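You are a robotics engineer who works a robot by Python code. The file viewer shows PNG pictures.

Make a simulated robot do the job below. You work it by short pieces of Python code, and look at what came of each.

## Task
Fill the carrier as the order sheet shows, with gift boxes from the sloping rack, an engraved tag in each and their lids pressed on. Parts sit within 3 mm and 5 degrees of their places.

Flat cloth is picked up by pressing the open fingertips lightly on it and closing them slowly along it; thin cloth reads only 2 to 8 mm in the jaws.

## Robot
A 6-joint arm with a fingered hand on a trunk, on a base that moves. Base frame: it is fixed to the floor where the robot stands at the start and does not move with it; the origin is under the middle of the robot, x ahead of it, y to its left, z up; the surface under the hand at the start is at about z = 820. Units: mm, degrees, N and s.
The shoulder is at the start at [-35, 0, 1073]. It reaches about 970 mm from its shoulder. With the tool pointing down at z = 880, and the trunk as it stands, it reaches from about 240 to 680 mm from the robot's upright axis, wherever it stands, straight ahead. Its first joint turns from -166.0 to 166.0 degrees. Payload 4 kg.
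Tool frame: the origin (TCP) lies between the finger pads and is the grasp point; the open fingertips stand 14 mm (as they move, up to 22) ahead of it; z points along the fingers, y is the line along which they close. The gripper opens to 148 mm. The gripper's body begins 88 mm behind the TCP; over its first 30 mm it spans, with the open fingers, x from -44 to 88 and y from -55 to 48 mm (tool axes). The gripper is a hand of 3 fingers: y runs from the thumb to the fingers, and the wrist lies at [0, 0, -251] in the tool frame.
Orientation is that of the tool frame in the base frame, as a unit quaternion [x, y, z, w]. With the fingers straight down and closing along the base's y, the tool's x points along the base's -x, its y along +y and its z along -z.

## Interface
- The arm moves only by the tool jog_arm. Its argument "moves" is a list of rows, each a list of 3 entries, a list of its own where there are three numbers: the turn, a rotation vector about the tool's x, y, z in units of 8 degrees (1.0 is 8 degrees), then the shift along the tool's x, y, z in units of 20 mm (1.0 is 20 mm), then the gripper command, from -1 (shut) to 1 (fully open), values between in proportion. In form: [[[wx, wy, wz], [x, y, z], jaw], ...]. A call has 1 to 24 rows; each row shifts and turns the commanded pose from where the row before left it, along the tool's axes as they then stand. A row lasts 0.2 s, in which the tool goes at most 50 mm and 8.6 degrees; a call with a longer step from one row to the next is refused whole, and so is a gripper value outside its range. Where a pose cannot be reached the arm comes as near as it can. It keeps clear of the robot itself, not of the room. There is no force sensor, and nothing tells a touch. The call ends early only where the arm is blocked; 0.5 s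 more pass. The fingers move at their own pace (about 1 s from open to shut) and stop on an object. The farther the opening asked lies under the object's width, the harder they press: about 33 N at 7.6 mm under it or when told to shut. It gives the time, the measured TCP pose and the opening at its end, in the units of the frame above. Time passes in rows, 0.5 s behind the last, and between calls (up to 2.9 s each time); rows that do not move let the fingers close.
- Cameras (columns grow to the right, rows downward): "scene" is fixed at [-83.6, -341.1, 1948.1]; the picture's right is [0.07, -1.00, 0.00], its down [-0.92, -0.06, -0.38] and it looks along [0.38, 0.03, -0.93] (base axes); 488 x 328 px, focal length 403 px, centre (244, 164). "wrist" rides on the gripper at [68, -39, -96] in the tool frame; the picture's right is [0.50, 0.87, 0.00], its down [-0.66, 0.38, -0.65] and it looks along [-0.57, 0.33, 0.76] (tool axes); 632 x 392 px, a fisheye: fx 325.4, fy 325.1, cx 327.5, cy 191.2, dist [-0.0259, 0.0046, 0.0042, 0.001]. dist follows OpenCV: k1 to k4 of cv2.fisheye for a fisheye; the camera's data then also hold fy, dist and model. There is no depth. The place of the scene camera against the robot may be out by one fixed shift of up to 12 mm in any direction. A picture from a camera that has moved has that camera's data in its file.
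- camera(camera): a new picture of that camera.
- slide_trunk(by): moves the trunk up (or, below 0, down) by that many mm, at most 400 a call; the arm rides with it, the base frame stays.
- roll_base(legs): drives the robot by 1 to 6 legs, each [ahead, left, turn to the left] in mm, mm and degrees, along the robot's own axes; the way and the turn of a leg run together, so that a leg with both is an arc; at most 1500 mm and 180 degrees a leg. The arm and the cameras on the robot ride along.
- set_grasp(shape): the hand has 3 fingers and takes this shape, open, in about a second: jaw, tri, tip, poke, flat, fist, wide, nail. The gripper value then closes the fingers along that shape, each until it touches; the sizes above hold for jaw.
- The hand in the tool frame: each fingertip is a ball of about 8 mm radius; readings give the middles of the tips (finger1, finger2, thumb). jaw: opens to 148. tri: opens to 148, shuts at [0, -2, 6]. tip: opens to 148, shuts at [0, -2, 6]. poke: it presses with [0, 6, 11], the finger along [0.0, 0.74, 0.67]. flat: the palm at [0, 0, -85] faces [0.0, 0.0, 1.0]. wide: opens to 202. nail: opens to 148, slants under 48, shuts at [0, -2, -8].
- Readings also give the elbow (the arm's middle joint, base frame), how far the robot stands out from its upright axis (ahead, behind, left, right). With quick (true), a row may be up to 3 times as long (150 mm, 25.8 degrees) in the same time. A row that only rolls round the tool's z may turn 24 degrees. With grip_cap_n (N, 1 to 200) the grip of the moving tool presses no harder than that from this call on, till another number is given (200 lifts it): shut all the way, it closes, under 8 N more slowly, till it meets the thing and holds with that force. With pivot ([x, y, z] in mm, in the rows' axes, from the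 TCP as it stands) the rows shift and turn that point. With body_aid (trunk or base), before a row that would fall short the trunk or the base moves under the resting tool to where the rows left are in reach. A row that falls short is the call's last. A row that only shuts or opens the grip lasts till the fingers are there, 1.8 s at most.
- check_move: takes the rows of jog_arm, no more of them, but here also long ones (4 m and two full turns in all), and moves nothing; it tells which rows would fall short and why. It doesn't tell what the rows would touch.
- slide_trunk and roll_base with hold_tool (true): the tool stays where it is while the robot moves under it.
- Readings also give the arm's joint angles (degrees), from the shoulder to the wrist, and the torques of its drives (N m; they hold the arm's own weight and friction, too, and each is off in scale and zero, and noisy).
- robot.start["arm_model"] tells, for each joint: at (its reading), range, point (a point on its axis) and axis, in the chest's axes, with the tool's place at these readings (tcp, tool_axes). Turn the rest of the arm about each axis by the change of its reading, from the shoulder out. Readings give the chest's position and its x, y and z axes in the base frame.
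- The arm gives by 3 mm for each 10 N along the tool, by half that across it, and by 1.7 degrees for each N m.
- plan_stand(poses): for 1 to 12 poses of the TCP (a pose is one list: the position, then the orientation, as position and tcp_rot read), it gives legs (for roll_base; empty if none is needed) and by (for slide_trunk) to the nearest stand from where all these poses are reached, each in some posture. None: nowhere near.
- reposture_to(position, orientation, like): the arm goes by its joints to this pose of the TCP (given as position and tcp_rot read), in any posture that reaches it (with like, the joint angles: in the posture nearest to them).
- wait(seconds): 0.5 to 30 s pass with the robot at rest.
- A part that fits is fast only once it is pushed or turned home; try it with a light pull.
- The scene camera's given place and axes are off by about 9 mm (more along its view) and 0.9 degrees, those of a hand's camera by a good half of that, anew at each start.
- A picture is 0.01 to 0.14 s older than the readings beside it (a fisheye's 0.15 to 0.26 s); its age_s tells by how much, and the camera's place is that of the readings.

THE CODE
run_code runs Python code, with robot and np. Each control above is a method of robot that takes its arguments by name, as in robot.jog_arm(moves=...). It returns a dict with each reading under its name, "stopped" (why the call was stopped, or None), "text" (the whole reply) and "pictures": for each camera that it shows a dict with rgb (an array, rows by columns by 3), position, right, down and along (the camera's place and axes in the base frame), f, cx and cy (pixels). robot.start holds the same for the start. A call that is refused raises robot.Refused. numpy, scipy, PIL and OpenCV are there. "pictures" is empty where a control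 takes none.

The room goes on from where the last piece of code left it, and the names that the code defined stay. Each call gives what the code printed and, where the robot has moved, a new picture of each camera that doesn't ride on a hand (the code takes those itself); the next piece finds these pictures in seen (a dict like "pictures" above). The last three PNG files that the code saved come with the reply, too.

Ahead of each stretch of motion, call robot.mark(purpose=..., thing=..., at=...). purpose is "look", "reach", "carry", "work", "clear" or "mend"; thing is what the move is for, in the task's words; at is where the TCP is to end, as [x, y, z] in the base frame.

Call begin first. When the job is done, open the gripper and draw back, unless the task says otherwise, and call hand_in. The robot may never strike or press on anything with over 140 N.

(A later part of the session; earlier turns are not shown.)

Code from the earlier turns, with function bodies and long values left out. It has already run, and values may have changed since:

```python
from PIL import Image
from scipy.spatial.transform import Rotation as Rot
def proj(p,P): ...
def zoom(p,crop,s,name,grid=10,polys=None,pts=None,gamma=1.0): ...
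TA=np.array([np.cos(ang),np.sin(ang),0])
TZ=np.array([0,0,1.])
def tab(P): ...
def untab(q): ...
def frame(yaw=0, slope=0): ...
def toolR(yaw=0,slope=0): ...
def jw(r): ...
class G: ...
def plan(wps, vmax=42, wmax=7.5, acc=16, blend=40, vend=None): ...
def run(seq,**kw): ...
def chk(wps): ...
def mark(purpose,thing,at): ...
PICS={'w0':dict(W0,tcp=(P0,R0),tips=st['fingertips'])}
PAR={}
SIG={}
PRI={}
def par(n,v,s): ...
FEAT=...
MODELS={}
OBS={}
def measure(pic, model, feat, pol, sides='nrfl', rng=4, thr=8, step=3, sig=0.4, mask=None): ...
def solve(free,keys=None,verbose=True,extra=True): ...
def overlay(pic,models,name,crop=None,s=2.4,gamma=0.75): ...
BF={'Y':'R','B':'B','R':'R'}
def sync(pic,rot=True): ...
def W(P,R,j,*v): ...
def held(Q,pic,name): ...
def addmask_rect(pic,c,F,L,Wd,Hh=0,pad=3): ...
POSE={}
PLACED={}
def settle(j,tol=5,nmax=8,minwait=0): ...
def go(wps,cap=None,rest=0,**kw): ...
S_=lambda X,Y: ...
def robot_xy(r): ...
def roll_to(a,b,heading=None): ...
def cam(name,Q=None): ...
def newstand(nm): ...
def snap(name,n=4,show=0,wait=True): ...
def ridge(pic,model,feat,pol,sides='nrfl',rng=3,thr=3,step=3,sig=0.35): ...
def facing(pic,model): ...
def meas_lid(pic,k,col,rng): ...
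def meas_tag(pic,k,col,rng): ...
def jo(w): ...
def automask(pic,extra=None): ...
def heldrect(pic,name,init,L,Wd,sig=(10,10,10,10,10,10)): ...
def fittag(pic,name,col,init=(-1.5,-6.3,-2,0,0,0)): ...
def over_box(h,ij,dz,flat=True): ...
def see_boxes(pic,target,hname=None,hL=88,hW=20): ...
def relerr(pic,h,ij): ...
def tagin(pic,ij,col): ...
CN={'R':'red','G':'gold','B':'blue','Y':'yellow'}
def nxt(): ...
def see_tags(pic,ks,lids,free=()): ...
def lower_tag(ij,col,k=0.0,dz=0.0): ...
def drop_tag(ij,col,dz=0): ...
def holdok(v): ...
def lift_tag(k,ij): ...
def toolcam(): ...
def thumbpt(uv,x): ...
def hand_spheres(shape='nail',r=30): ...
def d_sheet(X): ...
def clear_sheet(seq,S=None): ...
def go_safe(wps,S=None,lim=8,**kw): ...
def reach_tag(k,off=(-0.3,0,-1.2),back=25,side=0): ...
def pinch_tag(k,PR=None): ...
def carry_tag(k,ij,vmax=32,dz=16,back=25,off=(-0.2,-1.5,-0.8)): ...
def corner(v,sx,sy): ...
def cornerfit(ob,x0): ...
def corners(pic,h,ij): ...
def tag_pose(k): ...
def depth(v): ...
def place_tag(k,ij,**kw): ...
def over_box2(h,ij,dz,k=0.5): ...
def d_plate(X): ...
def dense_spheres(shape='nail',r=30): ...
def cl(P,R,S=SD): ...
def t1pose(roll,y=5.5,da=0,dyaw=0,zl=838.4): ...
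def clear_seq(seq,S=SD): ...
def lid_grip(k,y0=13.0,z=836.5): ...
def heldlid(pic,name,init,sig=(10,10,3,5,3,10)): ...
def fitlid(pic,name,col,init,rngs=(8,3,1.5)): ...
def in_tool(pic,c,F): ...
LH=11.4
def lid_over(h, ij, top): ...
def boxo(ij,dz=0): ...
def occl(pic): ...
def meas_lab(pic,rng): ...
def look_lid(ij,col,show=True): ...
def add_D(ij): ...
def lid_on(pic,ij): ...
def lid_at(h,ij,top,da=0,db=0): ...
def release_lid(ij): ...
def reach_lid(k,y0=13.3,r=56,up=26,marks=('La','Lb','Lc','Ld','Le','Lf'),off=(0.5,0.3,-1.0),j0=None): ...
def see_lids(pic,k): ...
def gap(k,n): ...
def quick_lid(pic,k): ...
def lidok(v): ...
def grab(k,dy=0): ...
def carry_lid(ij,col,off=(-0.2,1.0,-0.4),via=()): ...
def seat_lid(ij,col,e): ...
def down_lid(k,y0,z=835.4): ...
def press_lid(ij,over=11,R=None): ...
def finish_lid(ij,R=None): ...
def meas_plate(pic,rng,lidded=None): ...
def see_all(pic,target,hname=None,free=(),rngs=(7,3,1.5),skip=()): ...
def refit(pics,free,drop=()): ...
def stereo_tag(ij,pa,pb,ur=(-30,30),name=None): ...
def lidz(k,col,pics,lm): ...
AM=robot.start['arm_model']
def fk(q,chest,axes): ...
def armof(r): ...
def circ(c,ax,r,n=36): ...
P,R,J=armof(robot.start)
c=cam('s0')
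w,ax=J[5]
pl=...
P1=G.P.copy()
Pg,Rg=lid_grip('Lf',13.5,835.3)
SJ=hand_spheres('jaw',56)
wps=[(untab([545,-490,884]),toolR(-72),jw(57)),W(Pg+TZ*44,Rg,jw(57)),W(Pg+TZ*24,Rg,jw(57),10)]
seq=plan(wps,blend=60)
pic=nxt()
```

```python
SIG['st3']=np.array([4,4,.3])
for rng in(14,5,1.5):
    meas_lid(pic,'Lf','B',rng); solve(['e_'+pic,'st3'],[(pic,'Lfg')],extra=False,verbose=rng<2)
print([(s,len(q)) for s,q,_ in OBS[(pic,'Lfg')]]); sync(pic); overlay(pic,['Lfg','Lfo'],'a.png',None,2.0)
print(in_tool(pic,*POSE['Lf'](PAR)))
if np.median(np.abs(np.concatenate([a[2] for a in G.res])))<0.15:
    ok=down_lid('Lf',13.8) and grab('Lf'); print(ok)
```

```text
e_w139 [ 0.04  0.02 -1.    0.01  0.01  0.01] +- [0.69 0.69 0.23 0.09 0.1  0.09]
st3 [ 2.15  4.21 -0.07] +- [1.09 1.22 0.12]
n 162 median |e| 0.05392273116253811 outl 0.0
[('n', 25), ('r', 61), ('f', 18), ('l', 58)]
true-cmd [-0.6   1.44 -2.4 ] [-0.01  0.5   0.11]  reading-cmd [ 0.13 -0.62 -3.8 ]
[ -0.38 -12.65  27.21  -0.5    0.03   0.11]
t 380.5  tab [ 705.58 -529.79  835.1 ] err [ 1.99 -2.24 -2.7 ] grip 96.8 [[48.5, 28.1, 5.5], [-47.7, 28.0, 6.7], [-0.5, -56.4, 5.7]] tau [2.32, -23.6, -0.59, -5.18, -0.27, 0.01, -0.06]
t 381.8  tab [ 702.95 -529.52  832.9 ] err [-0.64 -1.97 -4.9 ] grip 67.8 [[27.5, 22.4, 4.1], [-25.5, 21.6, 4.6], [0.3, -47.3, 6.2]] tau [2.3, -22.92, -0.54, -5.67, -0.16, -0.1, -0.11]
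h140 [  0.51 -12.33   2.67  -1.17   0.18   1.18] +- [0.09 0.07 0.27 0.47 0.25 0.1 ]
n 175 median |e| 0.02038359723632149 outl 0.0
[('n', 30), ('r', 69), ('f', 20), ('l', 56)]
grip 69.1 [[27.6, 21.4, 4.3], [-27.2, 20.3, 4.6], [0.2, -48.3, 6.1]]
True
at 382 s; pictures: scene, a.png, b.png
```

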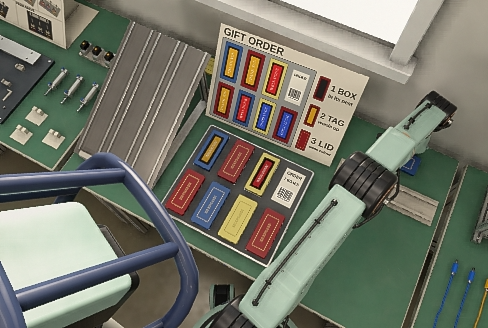

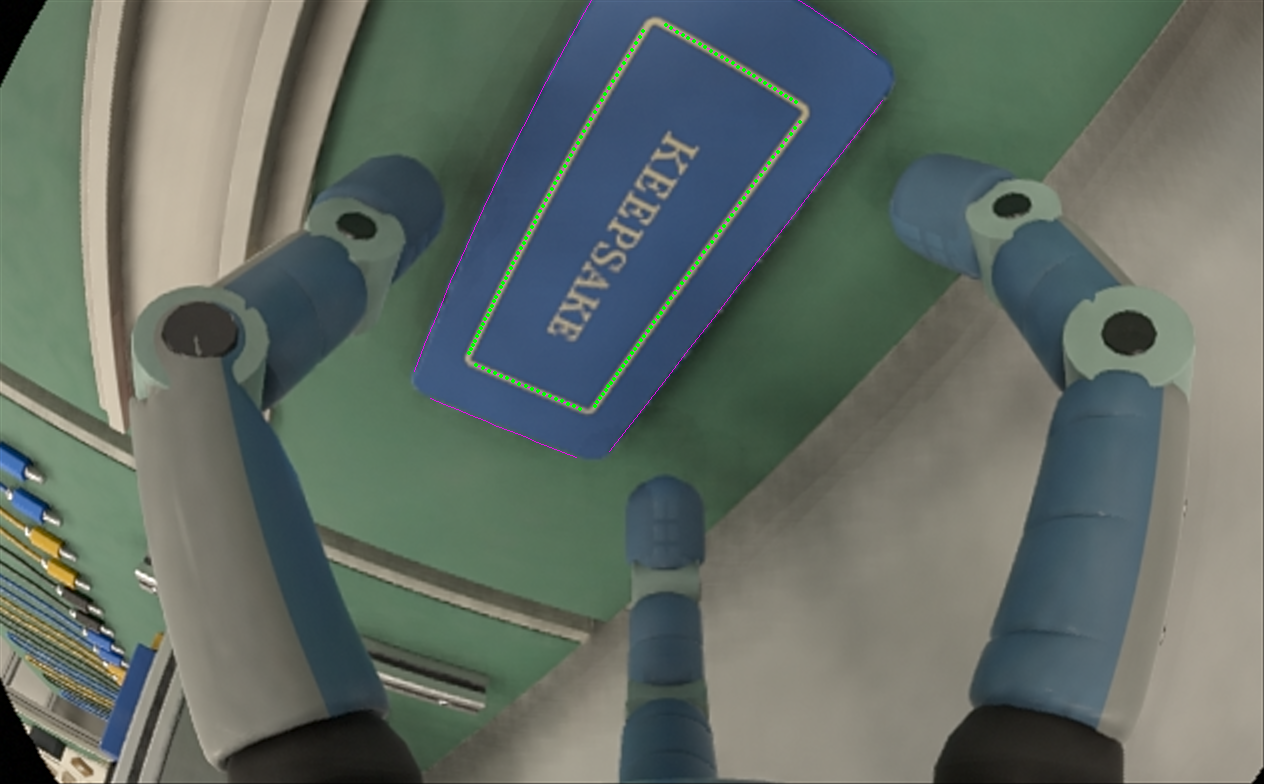

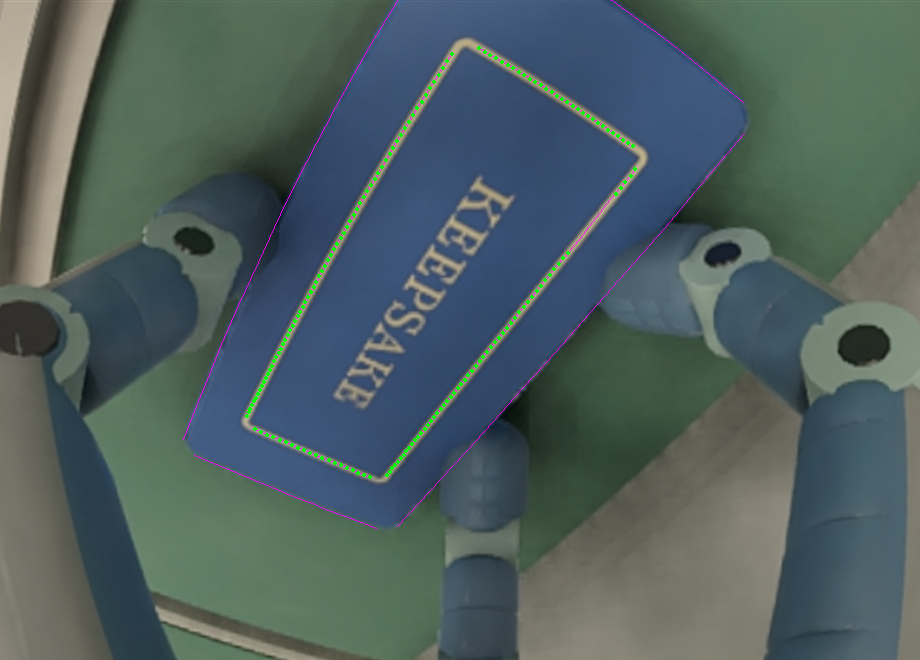

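```python
SL=np.r_[SJ,[[x,y,z,2] for x in(-66,0,66) for y in(-43,17) for z in(3,15)]]
ij=(0,0); G.off=untab((0.6,0.8,-1.2)); G.offR=np.eye(3); v=PAR[G.h].copy(); v[1]-=1.0
Ph,Rh=lid_over(v,ij,LH+4.0); P1=G.P.copy(); P1[2]=888
wps=[(G.P+TZ*10,G.R,G.j,8),(P1-TA*12,G.R,G.j,18),(untab([520,-470,886]),toolR(-55),G.j),(untab([460,-270,884]),toolR(-8),G.j),W(Ph+TZ*17,Rh,G.j),W(Ph,Rh,G.j,8)]
seq=plan(wps,vmax=34,acc=9,blend=40); print(len(seq),clear_sheet(seq,SL)); assert clear_sheet(seq,SL)>20
mark('carry','blue lid',lid_over(v,ij,2.2)[0])
run(seq); e,r=look_lid(ij,'B')
```

```text
27 44.329279821036984
t 388.5  tab [464.66  -6.56 862.8 ] err [-1.85 -1.88 -1.31] grip 70.2 [[26.8, 18.8, 4.2], [-29.2, 17.2, 5.2], [-0.7, -50.1, 5.6]] tau [-0.91, -19.96, -0.36, -4.6, -0.2, -0.03, -0.11]
h141 [ -0.1  -14.72   2.89  -1.33   1.42   1.29] +- [0.09 0.06 0.24 0.48 0.22 0.09]
n 183 median |e| 0.01946693038655314 outl 0.0
[('n', 30), ('r', 68), ('f', 20), ('l', 65)]
e [-1.48 -3.54 -0.03 -0.06  0.01 -0.06] {'P02i': (41, 0.15), 'D01g': (72, 0.06), 'plate': (35, 0.05)}
true-cmd [-1.23 -2.8  -0.56] [0.28 0.44 0.13]  reading-cmd [-2.03 -1.96 -0.91]
held in box [-1.1  -5.   15.78] [0.42 1.7  0.01] tcp above 18.44
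grip 70.2 [[26.8, 18.8, 4.2], [-29.2, 17.2, 5.2], [-0.7, -50.1, 5.6]] tau [-0.53, -19.41, -0.47, -4.83, -0.14, 0.03, -0.12]
at 389 s; pictures: scene, a.png
```

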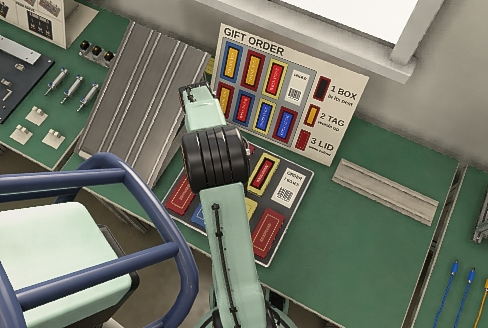

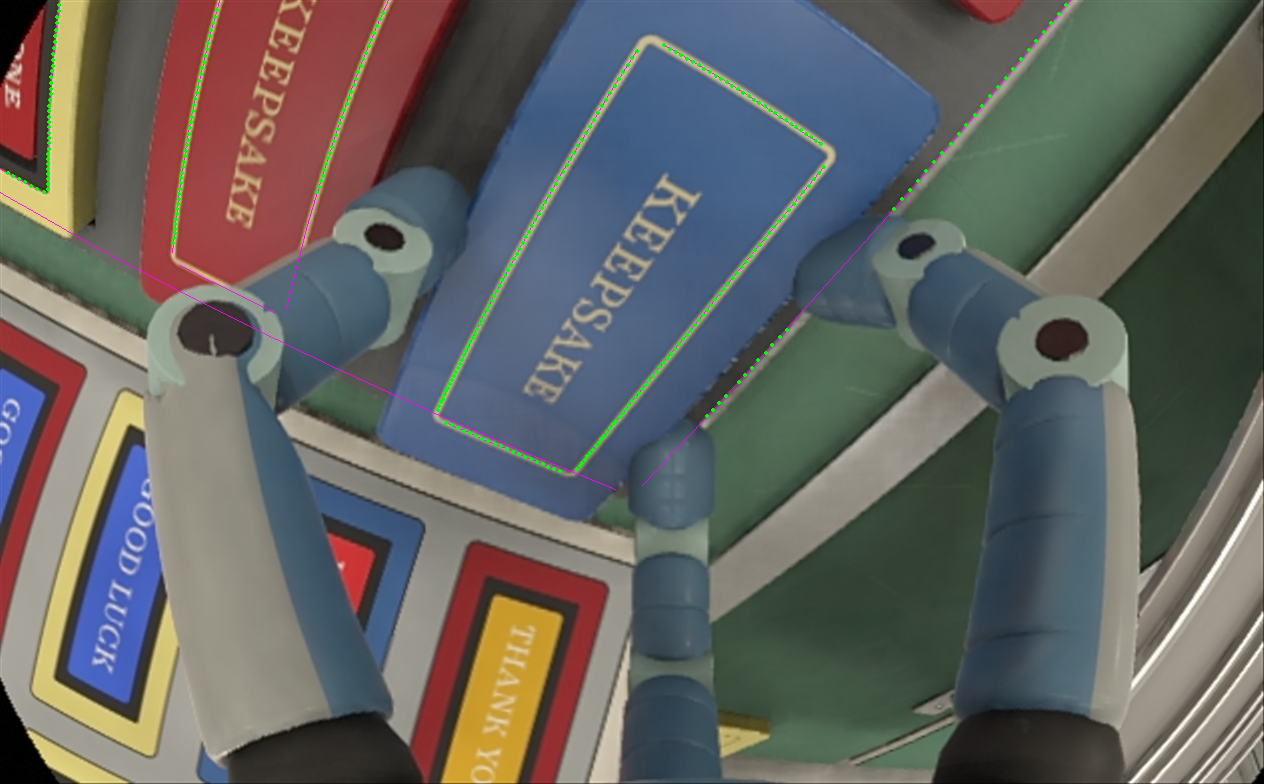

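```python
pic=G.pic
par('far',[537.0,833.6],[5,0.3])
def far_model(Q):
    F=frame(Q['plate'][3]); c=untab([Q['far'][0],Q['plate'][1],Q['far'][1]]); return {'f':(c-F[:,1]*165,c+F[:,1]*165,F[:,0])}
MODELS['far']=far_model
FEAT['grn']=lambda p:p[...,1]-0.5*(p[...,0]+p[...,2])
def meas_far(p,rng):
    m0=occl(p); measure(p,'far','grn',-1,sides='f',rng=rng,thr=3,step=4); PICS[p]['mask']=m0
FP=['w47','w61','w68','w114','w116','w117']
for rng in(8,3,1.5):
    for p in FP: meas_far(p,rng)
    solve(['far'],[(p,'far') for p in FP],extra=False,verbose=rng<2)
print([(k[0],len(q),float(np.median(q).round(2))) for k,s,q,sg in G.res])
PAR['e_'+pic][:]=0; SIG['st3']=np.array([4,4,.3])
for rng in(3,1.5):
    solve(['e_'+pic,'st3'],[(pic,m) for m in('P02i','D01g','plate')],extra=False,verbose=rng<2)
relerr(pic,G.h,ij)
for rng in(3,1.5):
    meas_far(pic,rng); solve(['e_'+pic,'st3'],[(pic,m) for m in('P02i','D01g','plate','far')],extra=False,verbose=rng<2)
print([(k[1],s,len(q),float(np.median(q).round(2))) for k,s,q,sg in G.res]); sync(pic); e,r=relerr(pic,G.h,ij)
overlay(pic,['far','P02i','D01g'],'a.png',(0,40,400,290),3)
```

```text
far [539.71 833.67] +- [0.34 0.27]
n 132 median |e| 0.07960562308978758 outl 0.0
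[('w47', 12, -0.03), ('w61', 12, -0.08), ('w68', 27, 0.14), ('w114', 27, 0.0), ('w116', 30, -0.0), ('w117', 24, 0.08)]
e_w141 [-0.01 -0.07 -0.04 -0.04 -0.    0.02] +- [0.69 0.69 0.14 0.06 0.09 0.09]
st3 [ 0.55  1.25 -0.16] +- [0.77 1.1  0.13]
n 148 median |e| 0.053309715406584156 outl 0.0
held in box [-0.98 -5.04 15.78] [ 0.45  1.69 -0.01] tcp above 18.45
e_w141 [-0.01 -0.06 -0.08 -0.03 -0.03  0.01] +- [0.69 0.69 0.13 0.05 0.08 0.09]
st3 [ 0.58  1.39 -0.19] +- [0.77 1.08 0.12]
n 160 median |e| 0.06724279087109199 outl 0.0
[('P02i', 'f', 7, 0.03), ('P02i', 'l', 34, 0.14), ('D01g', 'r', 42, 0.07), ('D01g', 'l', 30, 0.01), ('plate', 'l', 35, 0.03), ('far', 'f', 12, -0.03)]
true-cmd [-0.94 -2.86 -0.56] [0.32 0.42 0.08]  reading-cmd [-2.03 -1.96 -0.91]
held in box [-0.82 -5.06 15.77] [ 0.46  1.67 -0.04] tcp above 18.44
at 389 s; pictures: a.png
```

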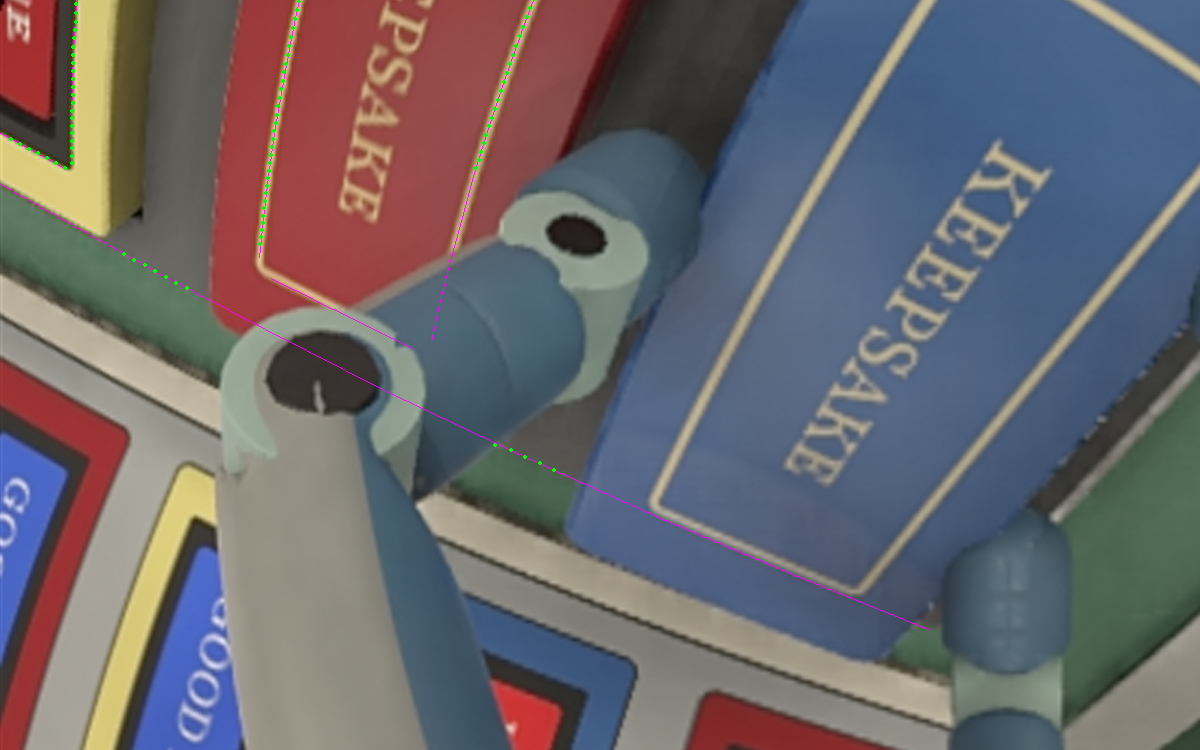

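```python
def see_all(pic,target,hname=None,free=(),rngs=(7,3,1.5),skip=()):
    automask(pic)
    if hname: addmask_rect(pic,*held(PAR,pic,hname),132,60,12,3)
    cam(pic); old=SIG['e_'+pic].copy(); SIG['e_'+pic]=old*2.5
    ks=[k for k in PLACED if k not in G.lidded and k not in skip]; ds=['D%d%d'%k for k in G.lidded if 'D%d%d'%k in PAR and k not in skip]
    for rng in rngs:
        for k in ks: measure(pic,'P%d%di'%k,BF[PLACED[k]],-1,rng=rng,thr=10)
        for d in ds: meas_lid(pic,d,PLACED[(int(d[1]),int(d[2]))],rng)
        meas_lab(pic,rng); meas_plate(pic,rng); meas_far(pic,min(rng,4))
        ms=['P%d%di'%k for k in ks]+[d+'g' for d in ds]+['lab','plate','far']
        solve(['e_'+pic]+list(free),[(pic,m) for m in ms],extra=False,verbose=False)
    SIG['e_'+pic]=old; G.ms=ms
    print('e',PAR['e_'+pic],{m:(sum(len(q) for s,q,_ in OBS[(pic,m)]),float(np.median(np.abs(np.concatenate([a[2] for a in G.res if a[0][1]==m]))).round(2))) for m in ms if OBS[(pic,m)]}); sync(pic)
def seat_lid(ij,col,e):
    mark('work',CN[col]+' lid',lid_over(PAR[G.h],ij,2.2)[0])
    if np.abs(e[:2]).max()>1.3:
        go([W(*lid_over(PAR[G.h],ij,13.6),G.j,3),W(*lid_over(PAR[G.h],ij,12.9),G.j,1)],vmax=3,acc=6,wmax=2,blend=0.3); e,r=look_lid(ij,col,show=False)
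        if np.abs(e[:2]).max()>1.4: print('not centred'); return False
    h0=PAR[G.h].copy()
    run([W(*lid_over(h0,ij,t),G.j) for t in(12.3,10.8,8.5,6.0,3.5,1.2)])
    e,r=look_lid(ij,col,show=False); zoom(PICS[G.pic],(100,0,560,330),2.0,'a.png',0,gamma=0.75)
    return e[2]<4.2 and abs(r[0])<1.6 and abs(r[1])<0.9 and np.abs(PAR[G.h]-h0)[2]<1.5
ok=seat_lid(ij,'B',e); print(ok)
```

```text
t 389.9  tab [465.18  -1.75 858.7 ] err [-2.17 -2.14 -2.4 ] grip 70.2 [[26.8, 18.8, 4.2], [-29.2, 17.2, 5.2], [-0.7, -50.1, 5.6]] tau [-1.06, -19.34, -0.63, -4.48, -0.22, -0.07, -0.1]
h142 [ -0.1  -14.72   2.88  -1.33   1.43   1.29] +- [0.09 0.06 0.25 0.48 0.23 0.09]
n 177 median |e| 0.019660763136466954 outl 0.0
[('n', 30), ('r', 68), ('f', 20), ('l', 59)]
e [-0.13 -0.43 -0.55 -0.11 -0.06  0.01] {'P02i': (37, 0.15), 'D01g': (76, 0.07), 'plate': (24, 0.03), 'far': (12, 0.05)}
true-cmd [-0.88 -2.76 -1.46] [-0.08  0.46  0.05]  reading-cmd [-2.17 -2.14 -2.4 ]
held in box [ 0.05  0.09 12.1 ] [-0.4   0.04 -0.03] tcp above 14.54
grip 70.2 [[26.8, 18.8, 4.2], [-29.2, 17.2, 5.2], [-0.7, -50.1, 5.6]] tau [-0.71, -19.38, -0.6, -4.95, -0.15, 0.0, -0.16]
t 391.9  tab [466.67  -2.42 849.1 ] err [-0.62 -2.69 -1.21] grip 70.2 [[26.8, 18.8, 4.2], [-29.2, 17.2, 5.2], [-0.7, -50.1, 5.6]] tau [-0.71, -18.4, -0.36, -4.27, -0.18, 0.1, -0.08]
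h143 [ -0.12 -14.73   2.67  -1.23   1.54   1.31] +- [0.09 0.06 0.25 0.47 0.23 0.09]
n 176 median |e| 0.019105087231859184 outl 0.0
[('n', 30), ('r', 68), ('f', 20), ('l', 58)]
e [-0.46 -0.71  0.69 -0.07 -0.12  0.04] {'P02i': (26, 0.15), 'D01g': (80, 0.08), 'plate': (35, 0.09), 'far': (14, 0.14)}
true-cmd [-0.87 -2.7  -0.6 ] [-0.11  0.44  0.05]  reading-cmd [-0.62 -2.69 -1.21]
held in box [0.02 0.05 2.28] [-0.12  0.08 -0.03] tcp above 4.6
grip 70.2 [[26.8, 18.8, 4.2], [-29.2, 17.2, 5.2], [-0.7, -50.1, 5.6]] tau [-0.71, -17.99, -0.55, -3.98, -0.14, -0.03, -0.12]
True
at 392 s; pictures: scene, a.png
```

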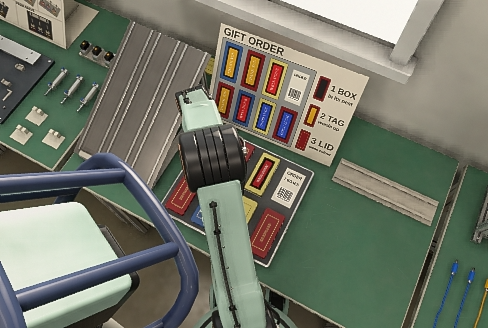

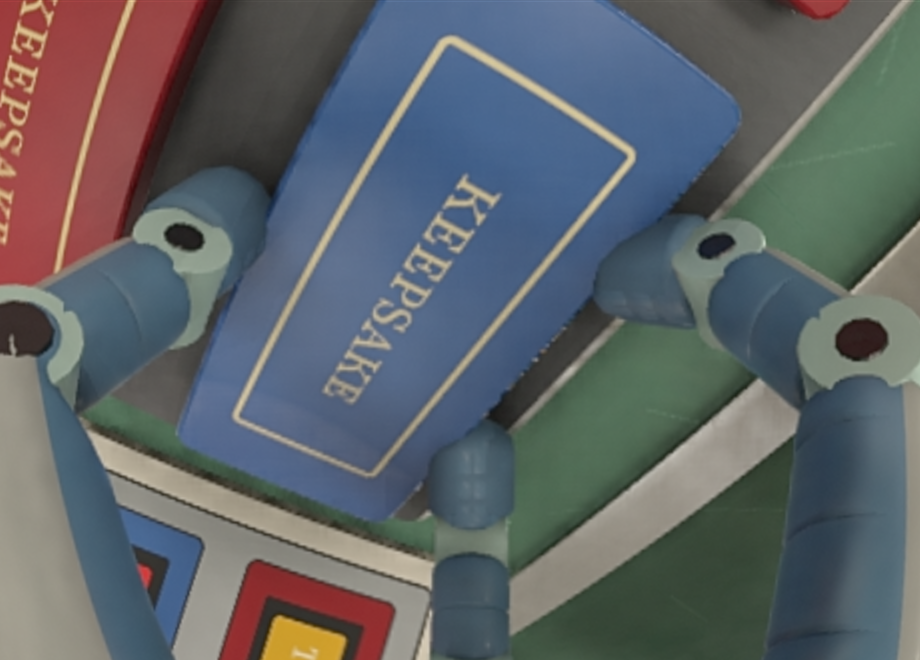

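```python
def finish_lid(ij,R=None,up=(0,0)):
    mark('clear',CN[PLACED[ij]]+' lid',G.P+TZ*20)
    run([(G.P+TZ*up[0],G.R,jw(47)),(G.P+TZ*up[1],G.R,jw(55.5))]); settle(jw(55.5),minwait=0.4)
    pic=nxt(); snap(pic,wait=False); G.pic=pic; v=lid_on(pic,ij)
    if not(v[2]<4.3 and abs(v[3])<1.6 and abs(v[4])<0.9):
        print('not down'); overlay(G.pic,['D%d%dg'%ij],'a.png',(100,0,560,330),2.0); return False
    r=press_lid(ij,R=R); pic=nxt(); snap(pic,wait=False); G.pic=pic; v=lid_on(pic,ij); overlay(pic,['D%d%dg'%ij],'b.png',None,2.0)
    return 7<r['position'][2]-G.P[2]<13 and v[2]<2.6
ok=finish_lid(ij,up=(0.6,2.2)); print(ok)
```

```text
t 393.7  tab [466.2   -1.09 850.4 ] err [-1.09 -1.37 -2.11] grip 98.8 [[55.8, 30.2, 5.0], [-46.5, 27.7, 5.8], [-0.1, -58.7, 6.1]] tau [-0.77, -19.1, -0.68, -4.72, -0.23, -0.1, -0.11]
  t 394.2 97.8 [[50.3, 27.2, 4.8], [-47.5, 27.9, 6.4], [-0.1, -55.6, 5.5]] dz -1.6
e [ 0.79 -0.03 -0.42 -0.11 -0.07 -0.02] {'P02i': (26, 0.09), 'D01g': (77, 0.06), 'plate': (38, 0.06), 'far': (16, 0.09)}
true-cmd [-0.43 -2.49 -1.28] [0.01 0.4  0.04]  reading-cmd [-1.59 -1.48 -1.61]
D00 [ 0.17 -0.44  2.32 -0.07  0.06 -0.45] +- [0.09 0.06 0.25 0.48 0.22 0.09]
n 182 median |e| 0.020952201195736497 outl 0.0
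t 397.5  tab [467.67 -13.76 860.9 ] err [ 0.45 -1.04  9.19] grip 14.8 [[11.3, 5.7, 5.3], [-11.8, 5.5, 4.5], [-0.3, -13.1, 5.2]] tau [0.33, -4.72, -0.7, 1.86, -0.38, -0.05, -0.12]
give 9.2 tcp over lid 13.5
e [-1.05  0.26 -0.17 -0.03 -0.   -0.05] {'P02i': (45, 0.12), 'D01g': (81, 0.04), 'plate': (36, 0.05), 'far': (4, 0.07)}
true-cmd [ 0.04 -1.6   9.03] [0.08 0.18 0.03]  reading-cmd [ 0.45 -1.04  9.19]
D00 [ 0.05 -0.37  2.1  -0.2   0.16 -0.36] +- [0.09 0.16 0.28 0.62 0.25 0.22]
n 83 median |e| 0.01572750876059514 outl 0.0
True
at 398 s; pictures: scene, b.png
```

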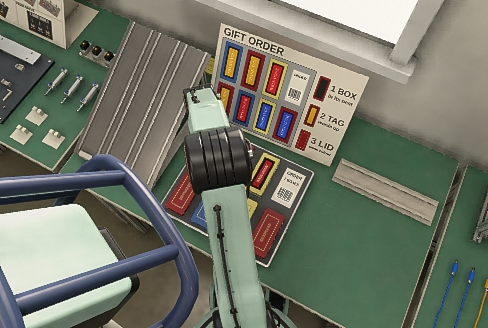

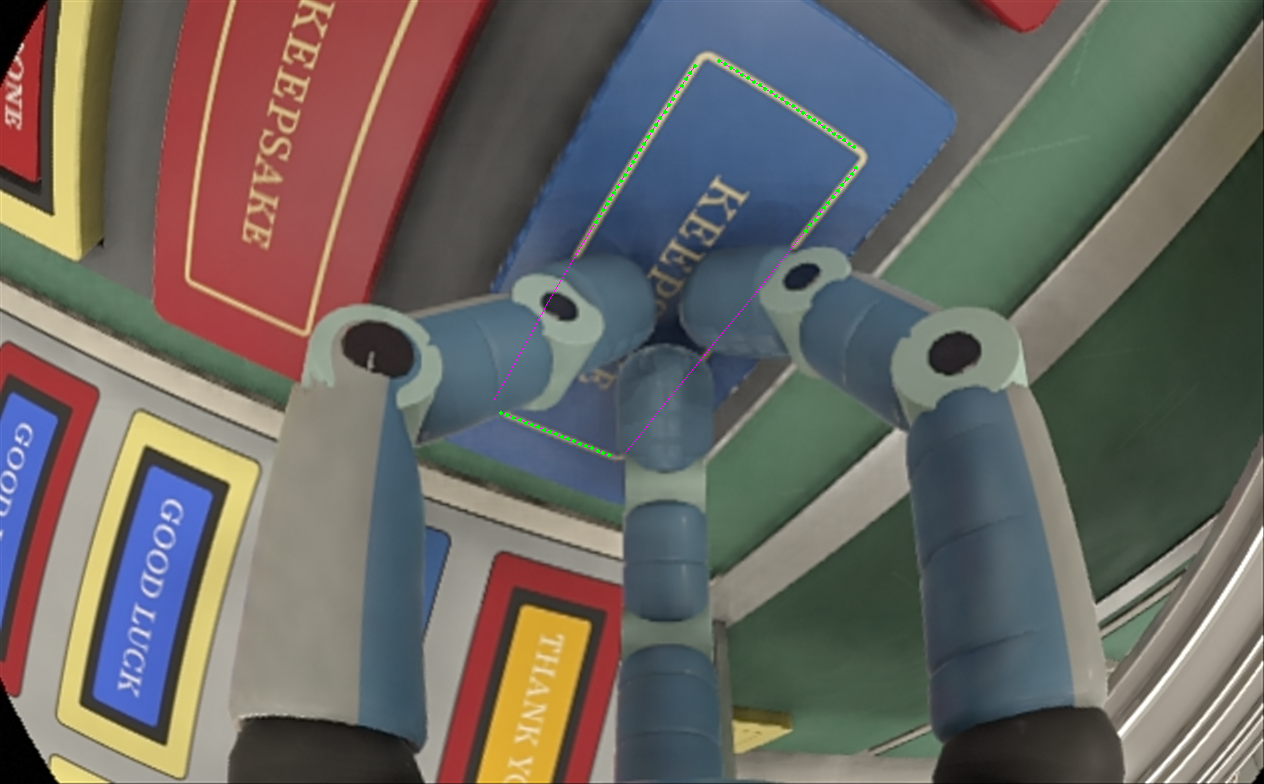

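```python
PAR['D00'][:]=[0.12,-0.41,2.32,0,0.05,-0.42]
for n,f in(('w0','a.png'),('w1','b.png')):
    im=np.asarray(PICS[n]['rgb'],np.float32); im=np.rot90(im,2); Image.fromarray((255*(np.clip(im,0,255)/255)**0.8).astype(np.uint8)).resize((1390,862),Image.BICUBIC).save(f)
zoom(PICS['w141'],(300,300,520,392),6,'c.png',10,gamma=0.6)
```

```text
at 398 s; pictures: a.png, b.png, c.png
```

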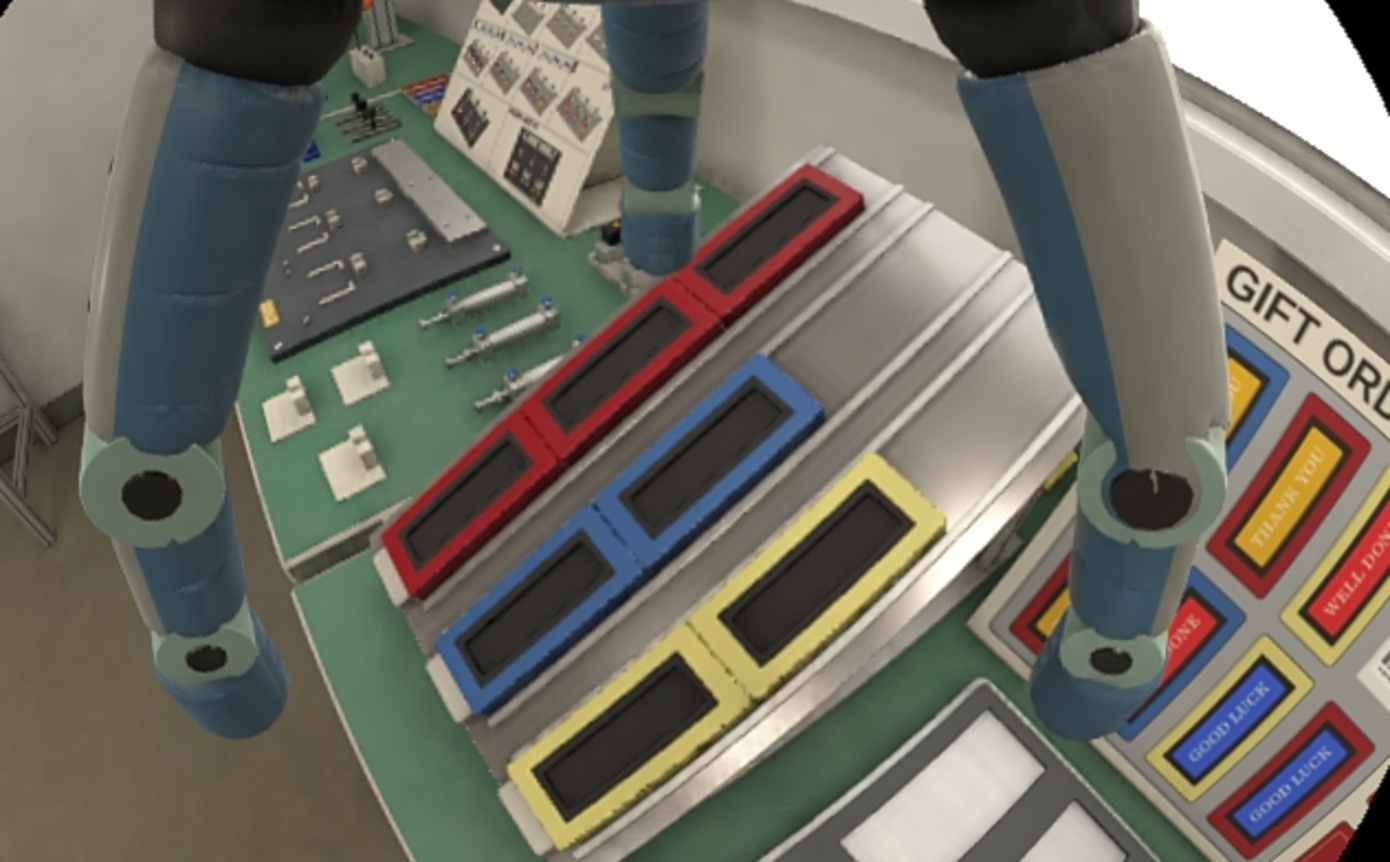

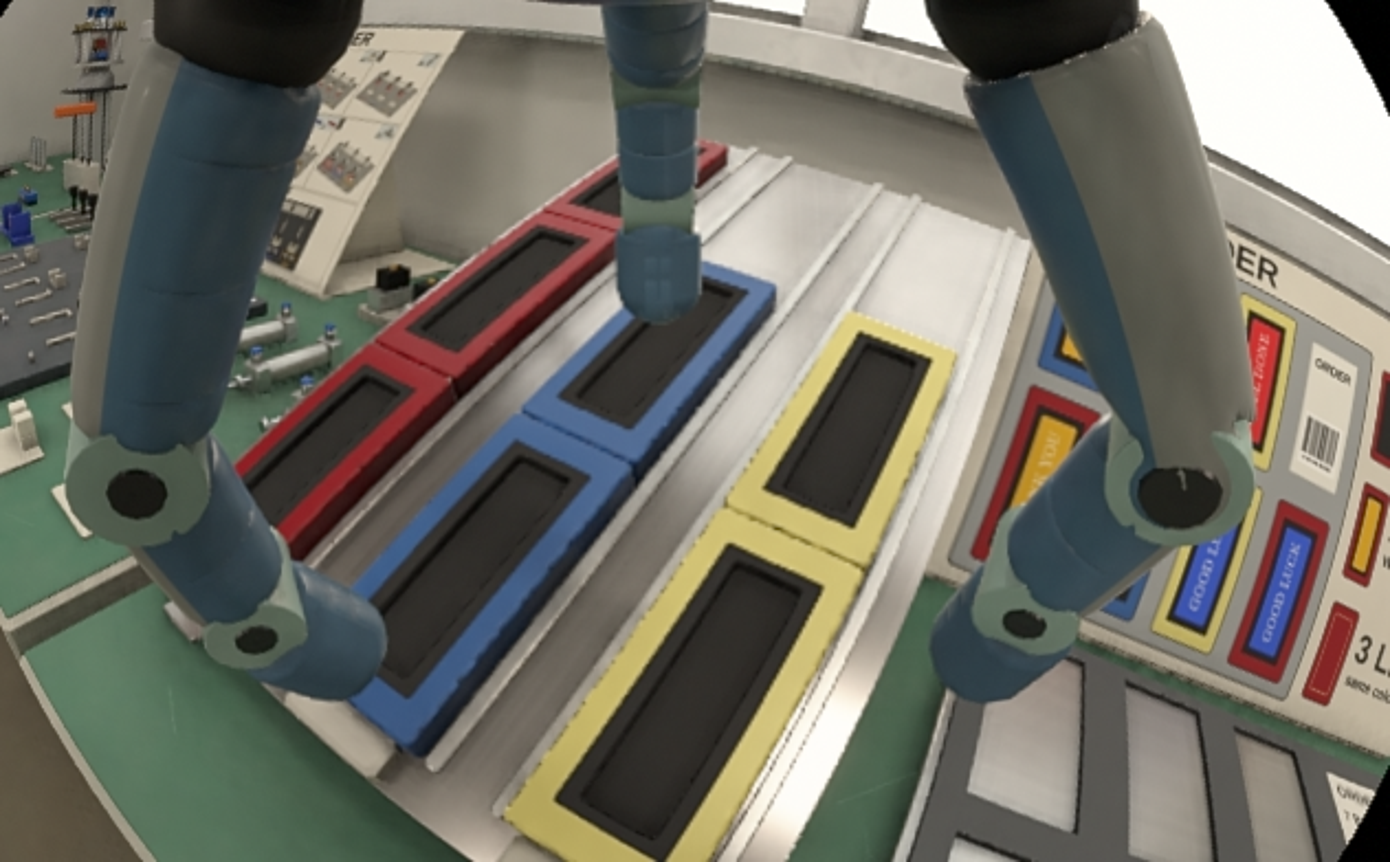

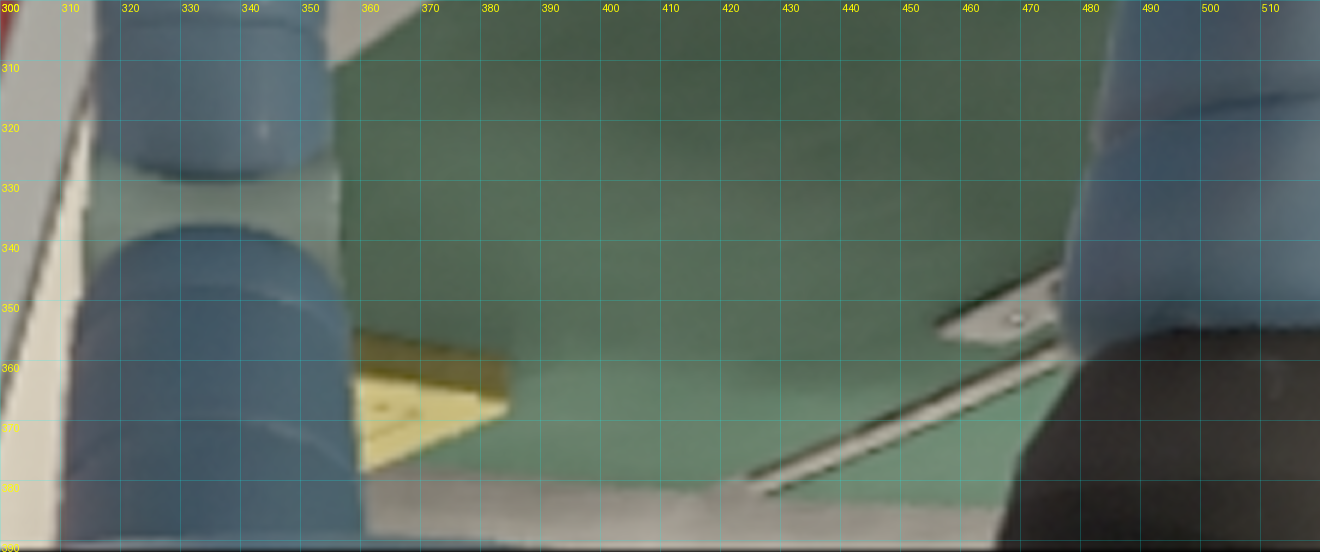

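```python
def line_model(nm,b0,b1,o):
    def m(Q):
        a,z,k=Q[nm]; return {'f':(untab([a+k*(b0-150)/100,b0,z]),untab([a+k*(b1-150)/100,b1,z]),np.asarray(o,float))}
    MODELS[nm]=m
par('sillT',[752,1124,0],[20,20,2]); line_model('sillT',-400,700,TZ)
par('sillB',[752,1094,0],[20,20,2]); line_model('sillB',-400,700,-TZ)
par('rackE',[662,1020,2.5],[20,20,2]); line_model('rackE',72,340,TZ)
par('back',[778,820,0],[20,0.5,2]); line_model('back',-680,360,TA)
def ovl(pic,ms,name,crop=None,s=2.2,rot=True,gamma=0.9):
    c=cam(pic); pl=[]; pts=[]
    for m in ms:
        for sd,(A,B,o) in MODELS[m](PAR).items():
            X=A+(B-A)*np.linspace(0,1,60)[:,None]; d=(X-c['position']); ok=(d@c['along'])/np.linalg.norm(d,axis=1)>0.3
            if ok.sum()>1: pl.append(proj(c,X[ok]))
        for sd,q,sg in OBS.get((pic,m),[]): pts+=list(q)
    Hh,Wd=PICS[pic]['rgb'].shape[:2]; zoom(PICS[pic],crop or(0,0,Wd,Hh),s,name,0,pl,pts,gamma)
    if rot: Image.open(name).rotate(180).save(name)
ms=['sillT','sillB','rackE','back']
ovl('w1',ms,'a.png',(0,200,500,392),2.9); ovl('w35',ms,'b.png',(0,200,500,392),2.9); ovl('s9',ms,'c.png',(90,0,330,110),6,rot=False)
```

```text
at 398 s; pictures: a.png, b.png, c.png
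```

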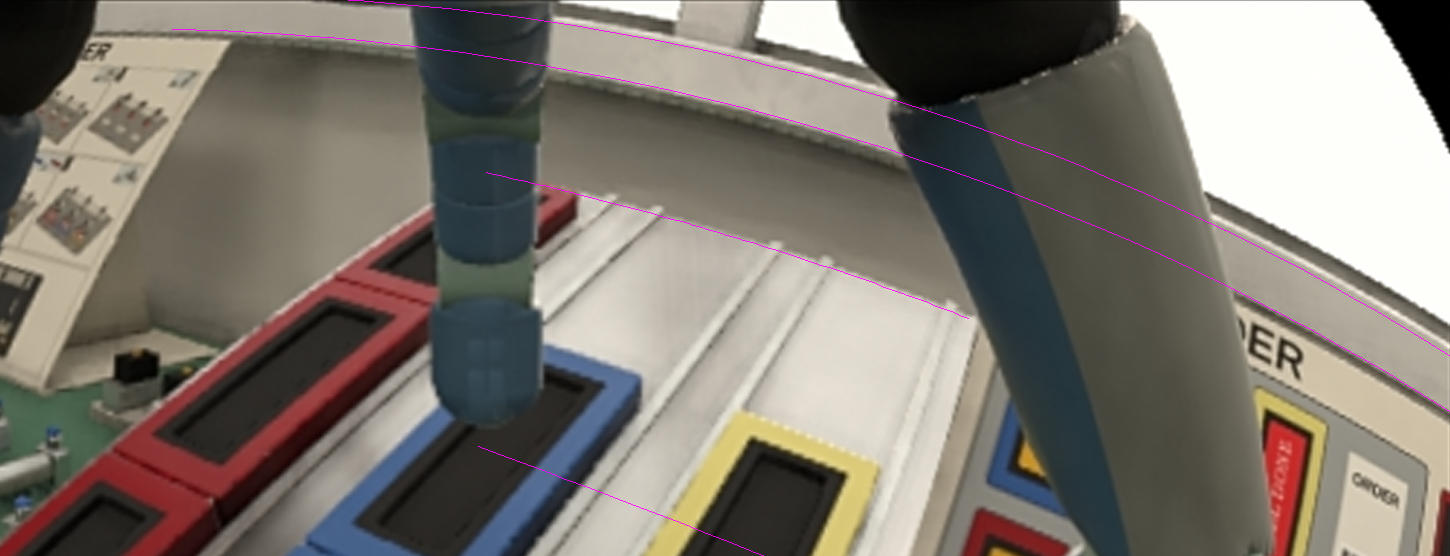

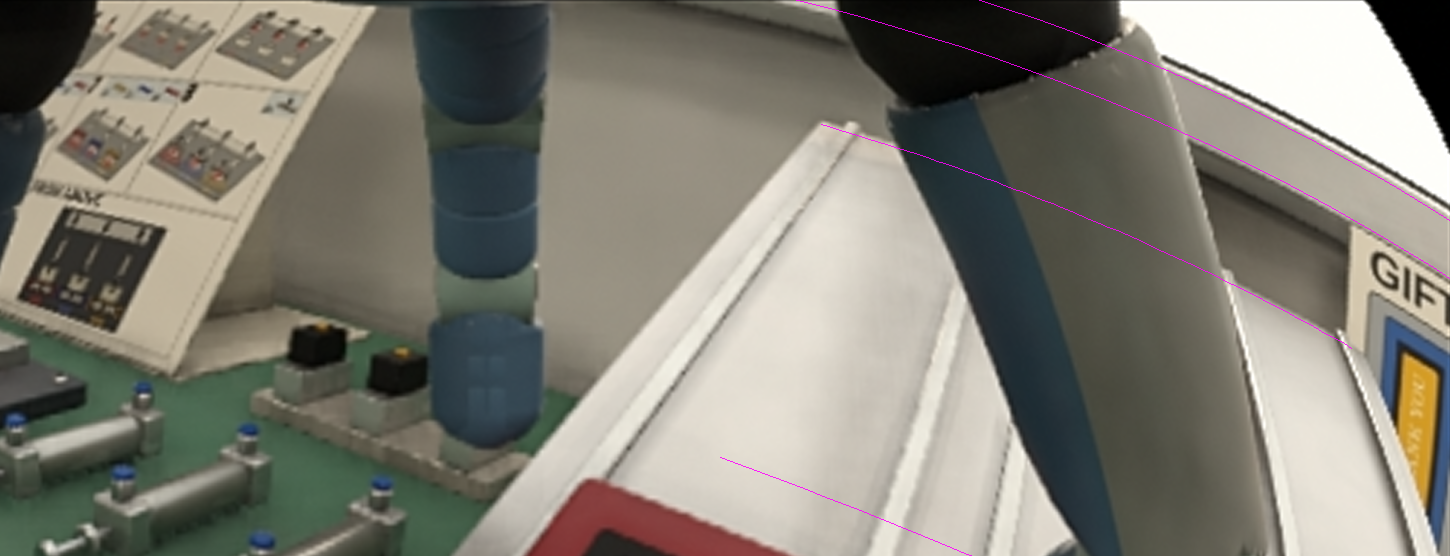

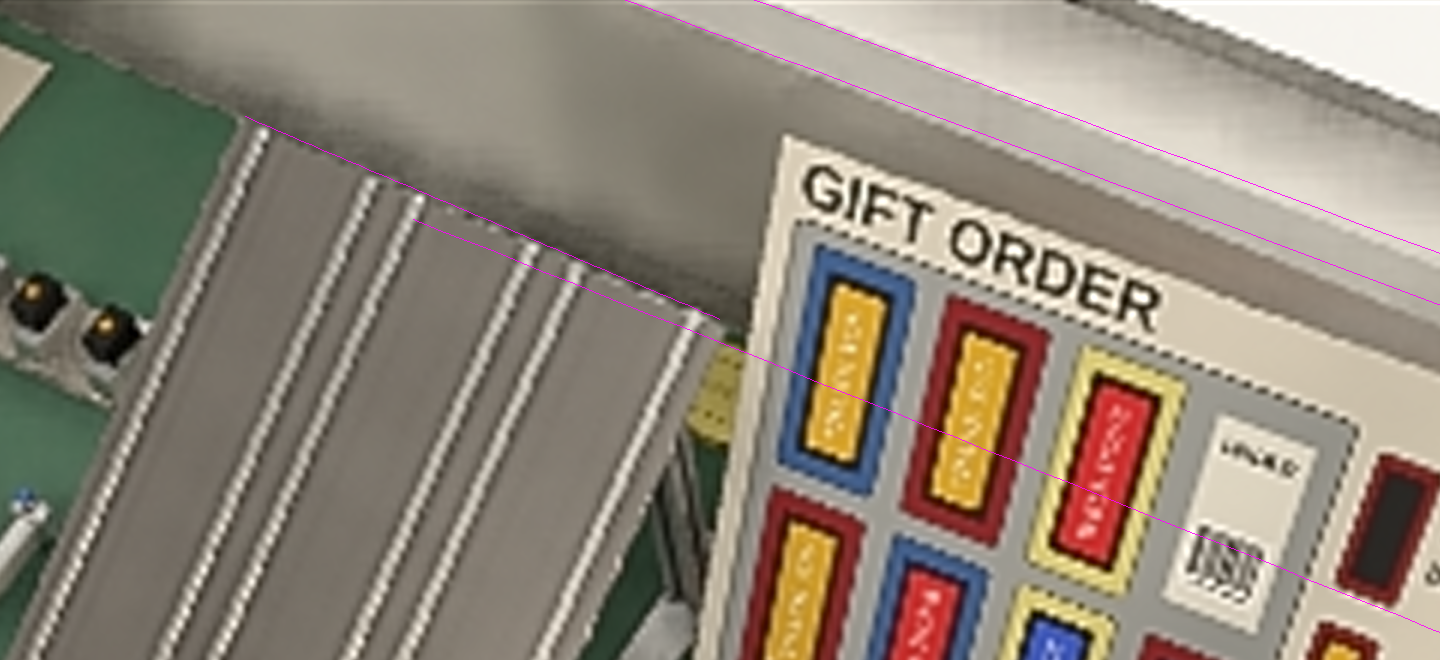

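```python
for n in('sillT','sillB','rackE','back'): PAR[n][2]=PRI[n][2]=2.6; SIG[n][2]=1
PAR['sillB'][:2]=[755,1090]; PAR['sillT'][:2]=[755,1122]; PAR['back'][0]=790
RP=['w0','w1','w2','w3','w4','w7','w11','w12','w26','w27','w31','w35','w36']
for p in RP:
    if 'mask' not in PICS[p]: automask(p)
def seg_model(nm,b0,b1,o,N=6):
    def m(Q):
        a,z,k=Q[nm]; bs=np.linspace(b0,b1,N+1); return {chr(65+i):(untab([a+k*(bs[i]-150)/100,bs[i],z]),untab([a+k*(bs[i+1]-150)/100,bs[i+1],z]),np.asarray(o,float)) for i in range(N)}
    MODELS[nm]=m; return ''.join(chr(65+i) for i in range(N))
sB=seg_model('sillB',70,560,-TZ,4); sT=seg_model('sillT',-420,150,TZ,4); sR=seg_model('rackE',80,335,TZ,3)
for rng in(5,2):
    for p in RP+['s9','s5']:
        try: measure(p,'sillB','lum',1,sides=sB if p[0]=='w' else 'A',rng=rng,thr=6,step=4)
        except Exception as ex: OBS[(p,'sillB')]=[]
    solve(['sillB'],[k for k in OBS if k[1]=='sillB'],extra=False,verbose=rng<3)
print([(k[0],s,len(q),float(np.median(q).round(2))) for k,s,q,sg in G.res])
ovl('w1',['sillB'],'a.png',(0,200,500,392),2.9); ovl('s9',['sillB'],'c.png',(150,0,330,60),6,rot=False); ovl('w11',['sillB'],'b.png',(0,200,500,392),2.9)
```

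```text
sillB [ 753.41 1092.43    2.51] +- [0.3  0.09 0.27]
n 165 median |e| 0.10611816195940683 outl 0.0
[('w0', 'A', 3, -0.17), ('w0', 'B', 3, 0.21), ('w0', 'C', 13, 0.03), ('w1', 'A', 9, 0.07), ('w1', 'B', 16, 0.03), ('w1', 'C', 4, 0.0), ('w1', 'D', 8, -0.06), ('w4', 'A', 4, -0.88), ('w4', 'B', 10, -0.86), ('w7', 'A', 3, -0.04), ('w11', 'B', 3, 0.09), ('w26', 'A', 13, -0.01), ('w26', 'C', 3, 0.13), ('w27', 'A', 16, 0.12), ('w31', 'A', 12, -0.19), ('w31', 'C', 5, 0.4), ('w35', 'A', 13, 0.33), ('w36', 'A', 15, 0.02), ('s9', 'A', 6, -0.01), ('s5', 'A', 6, -0.02)]
at 398 s; pictures: a.png, c.png, b.png
```

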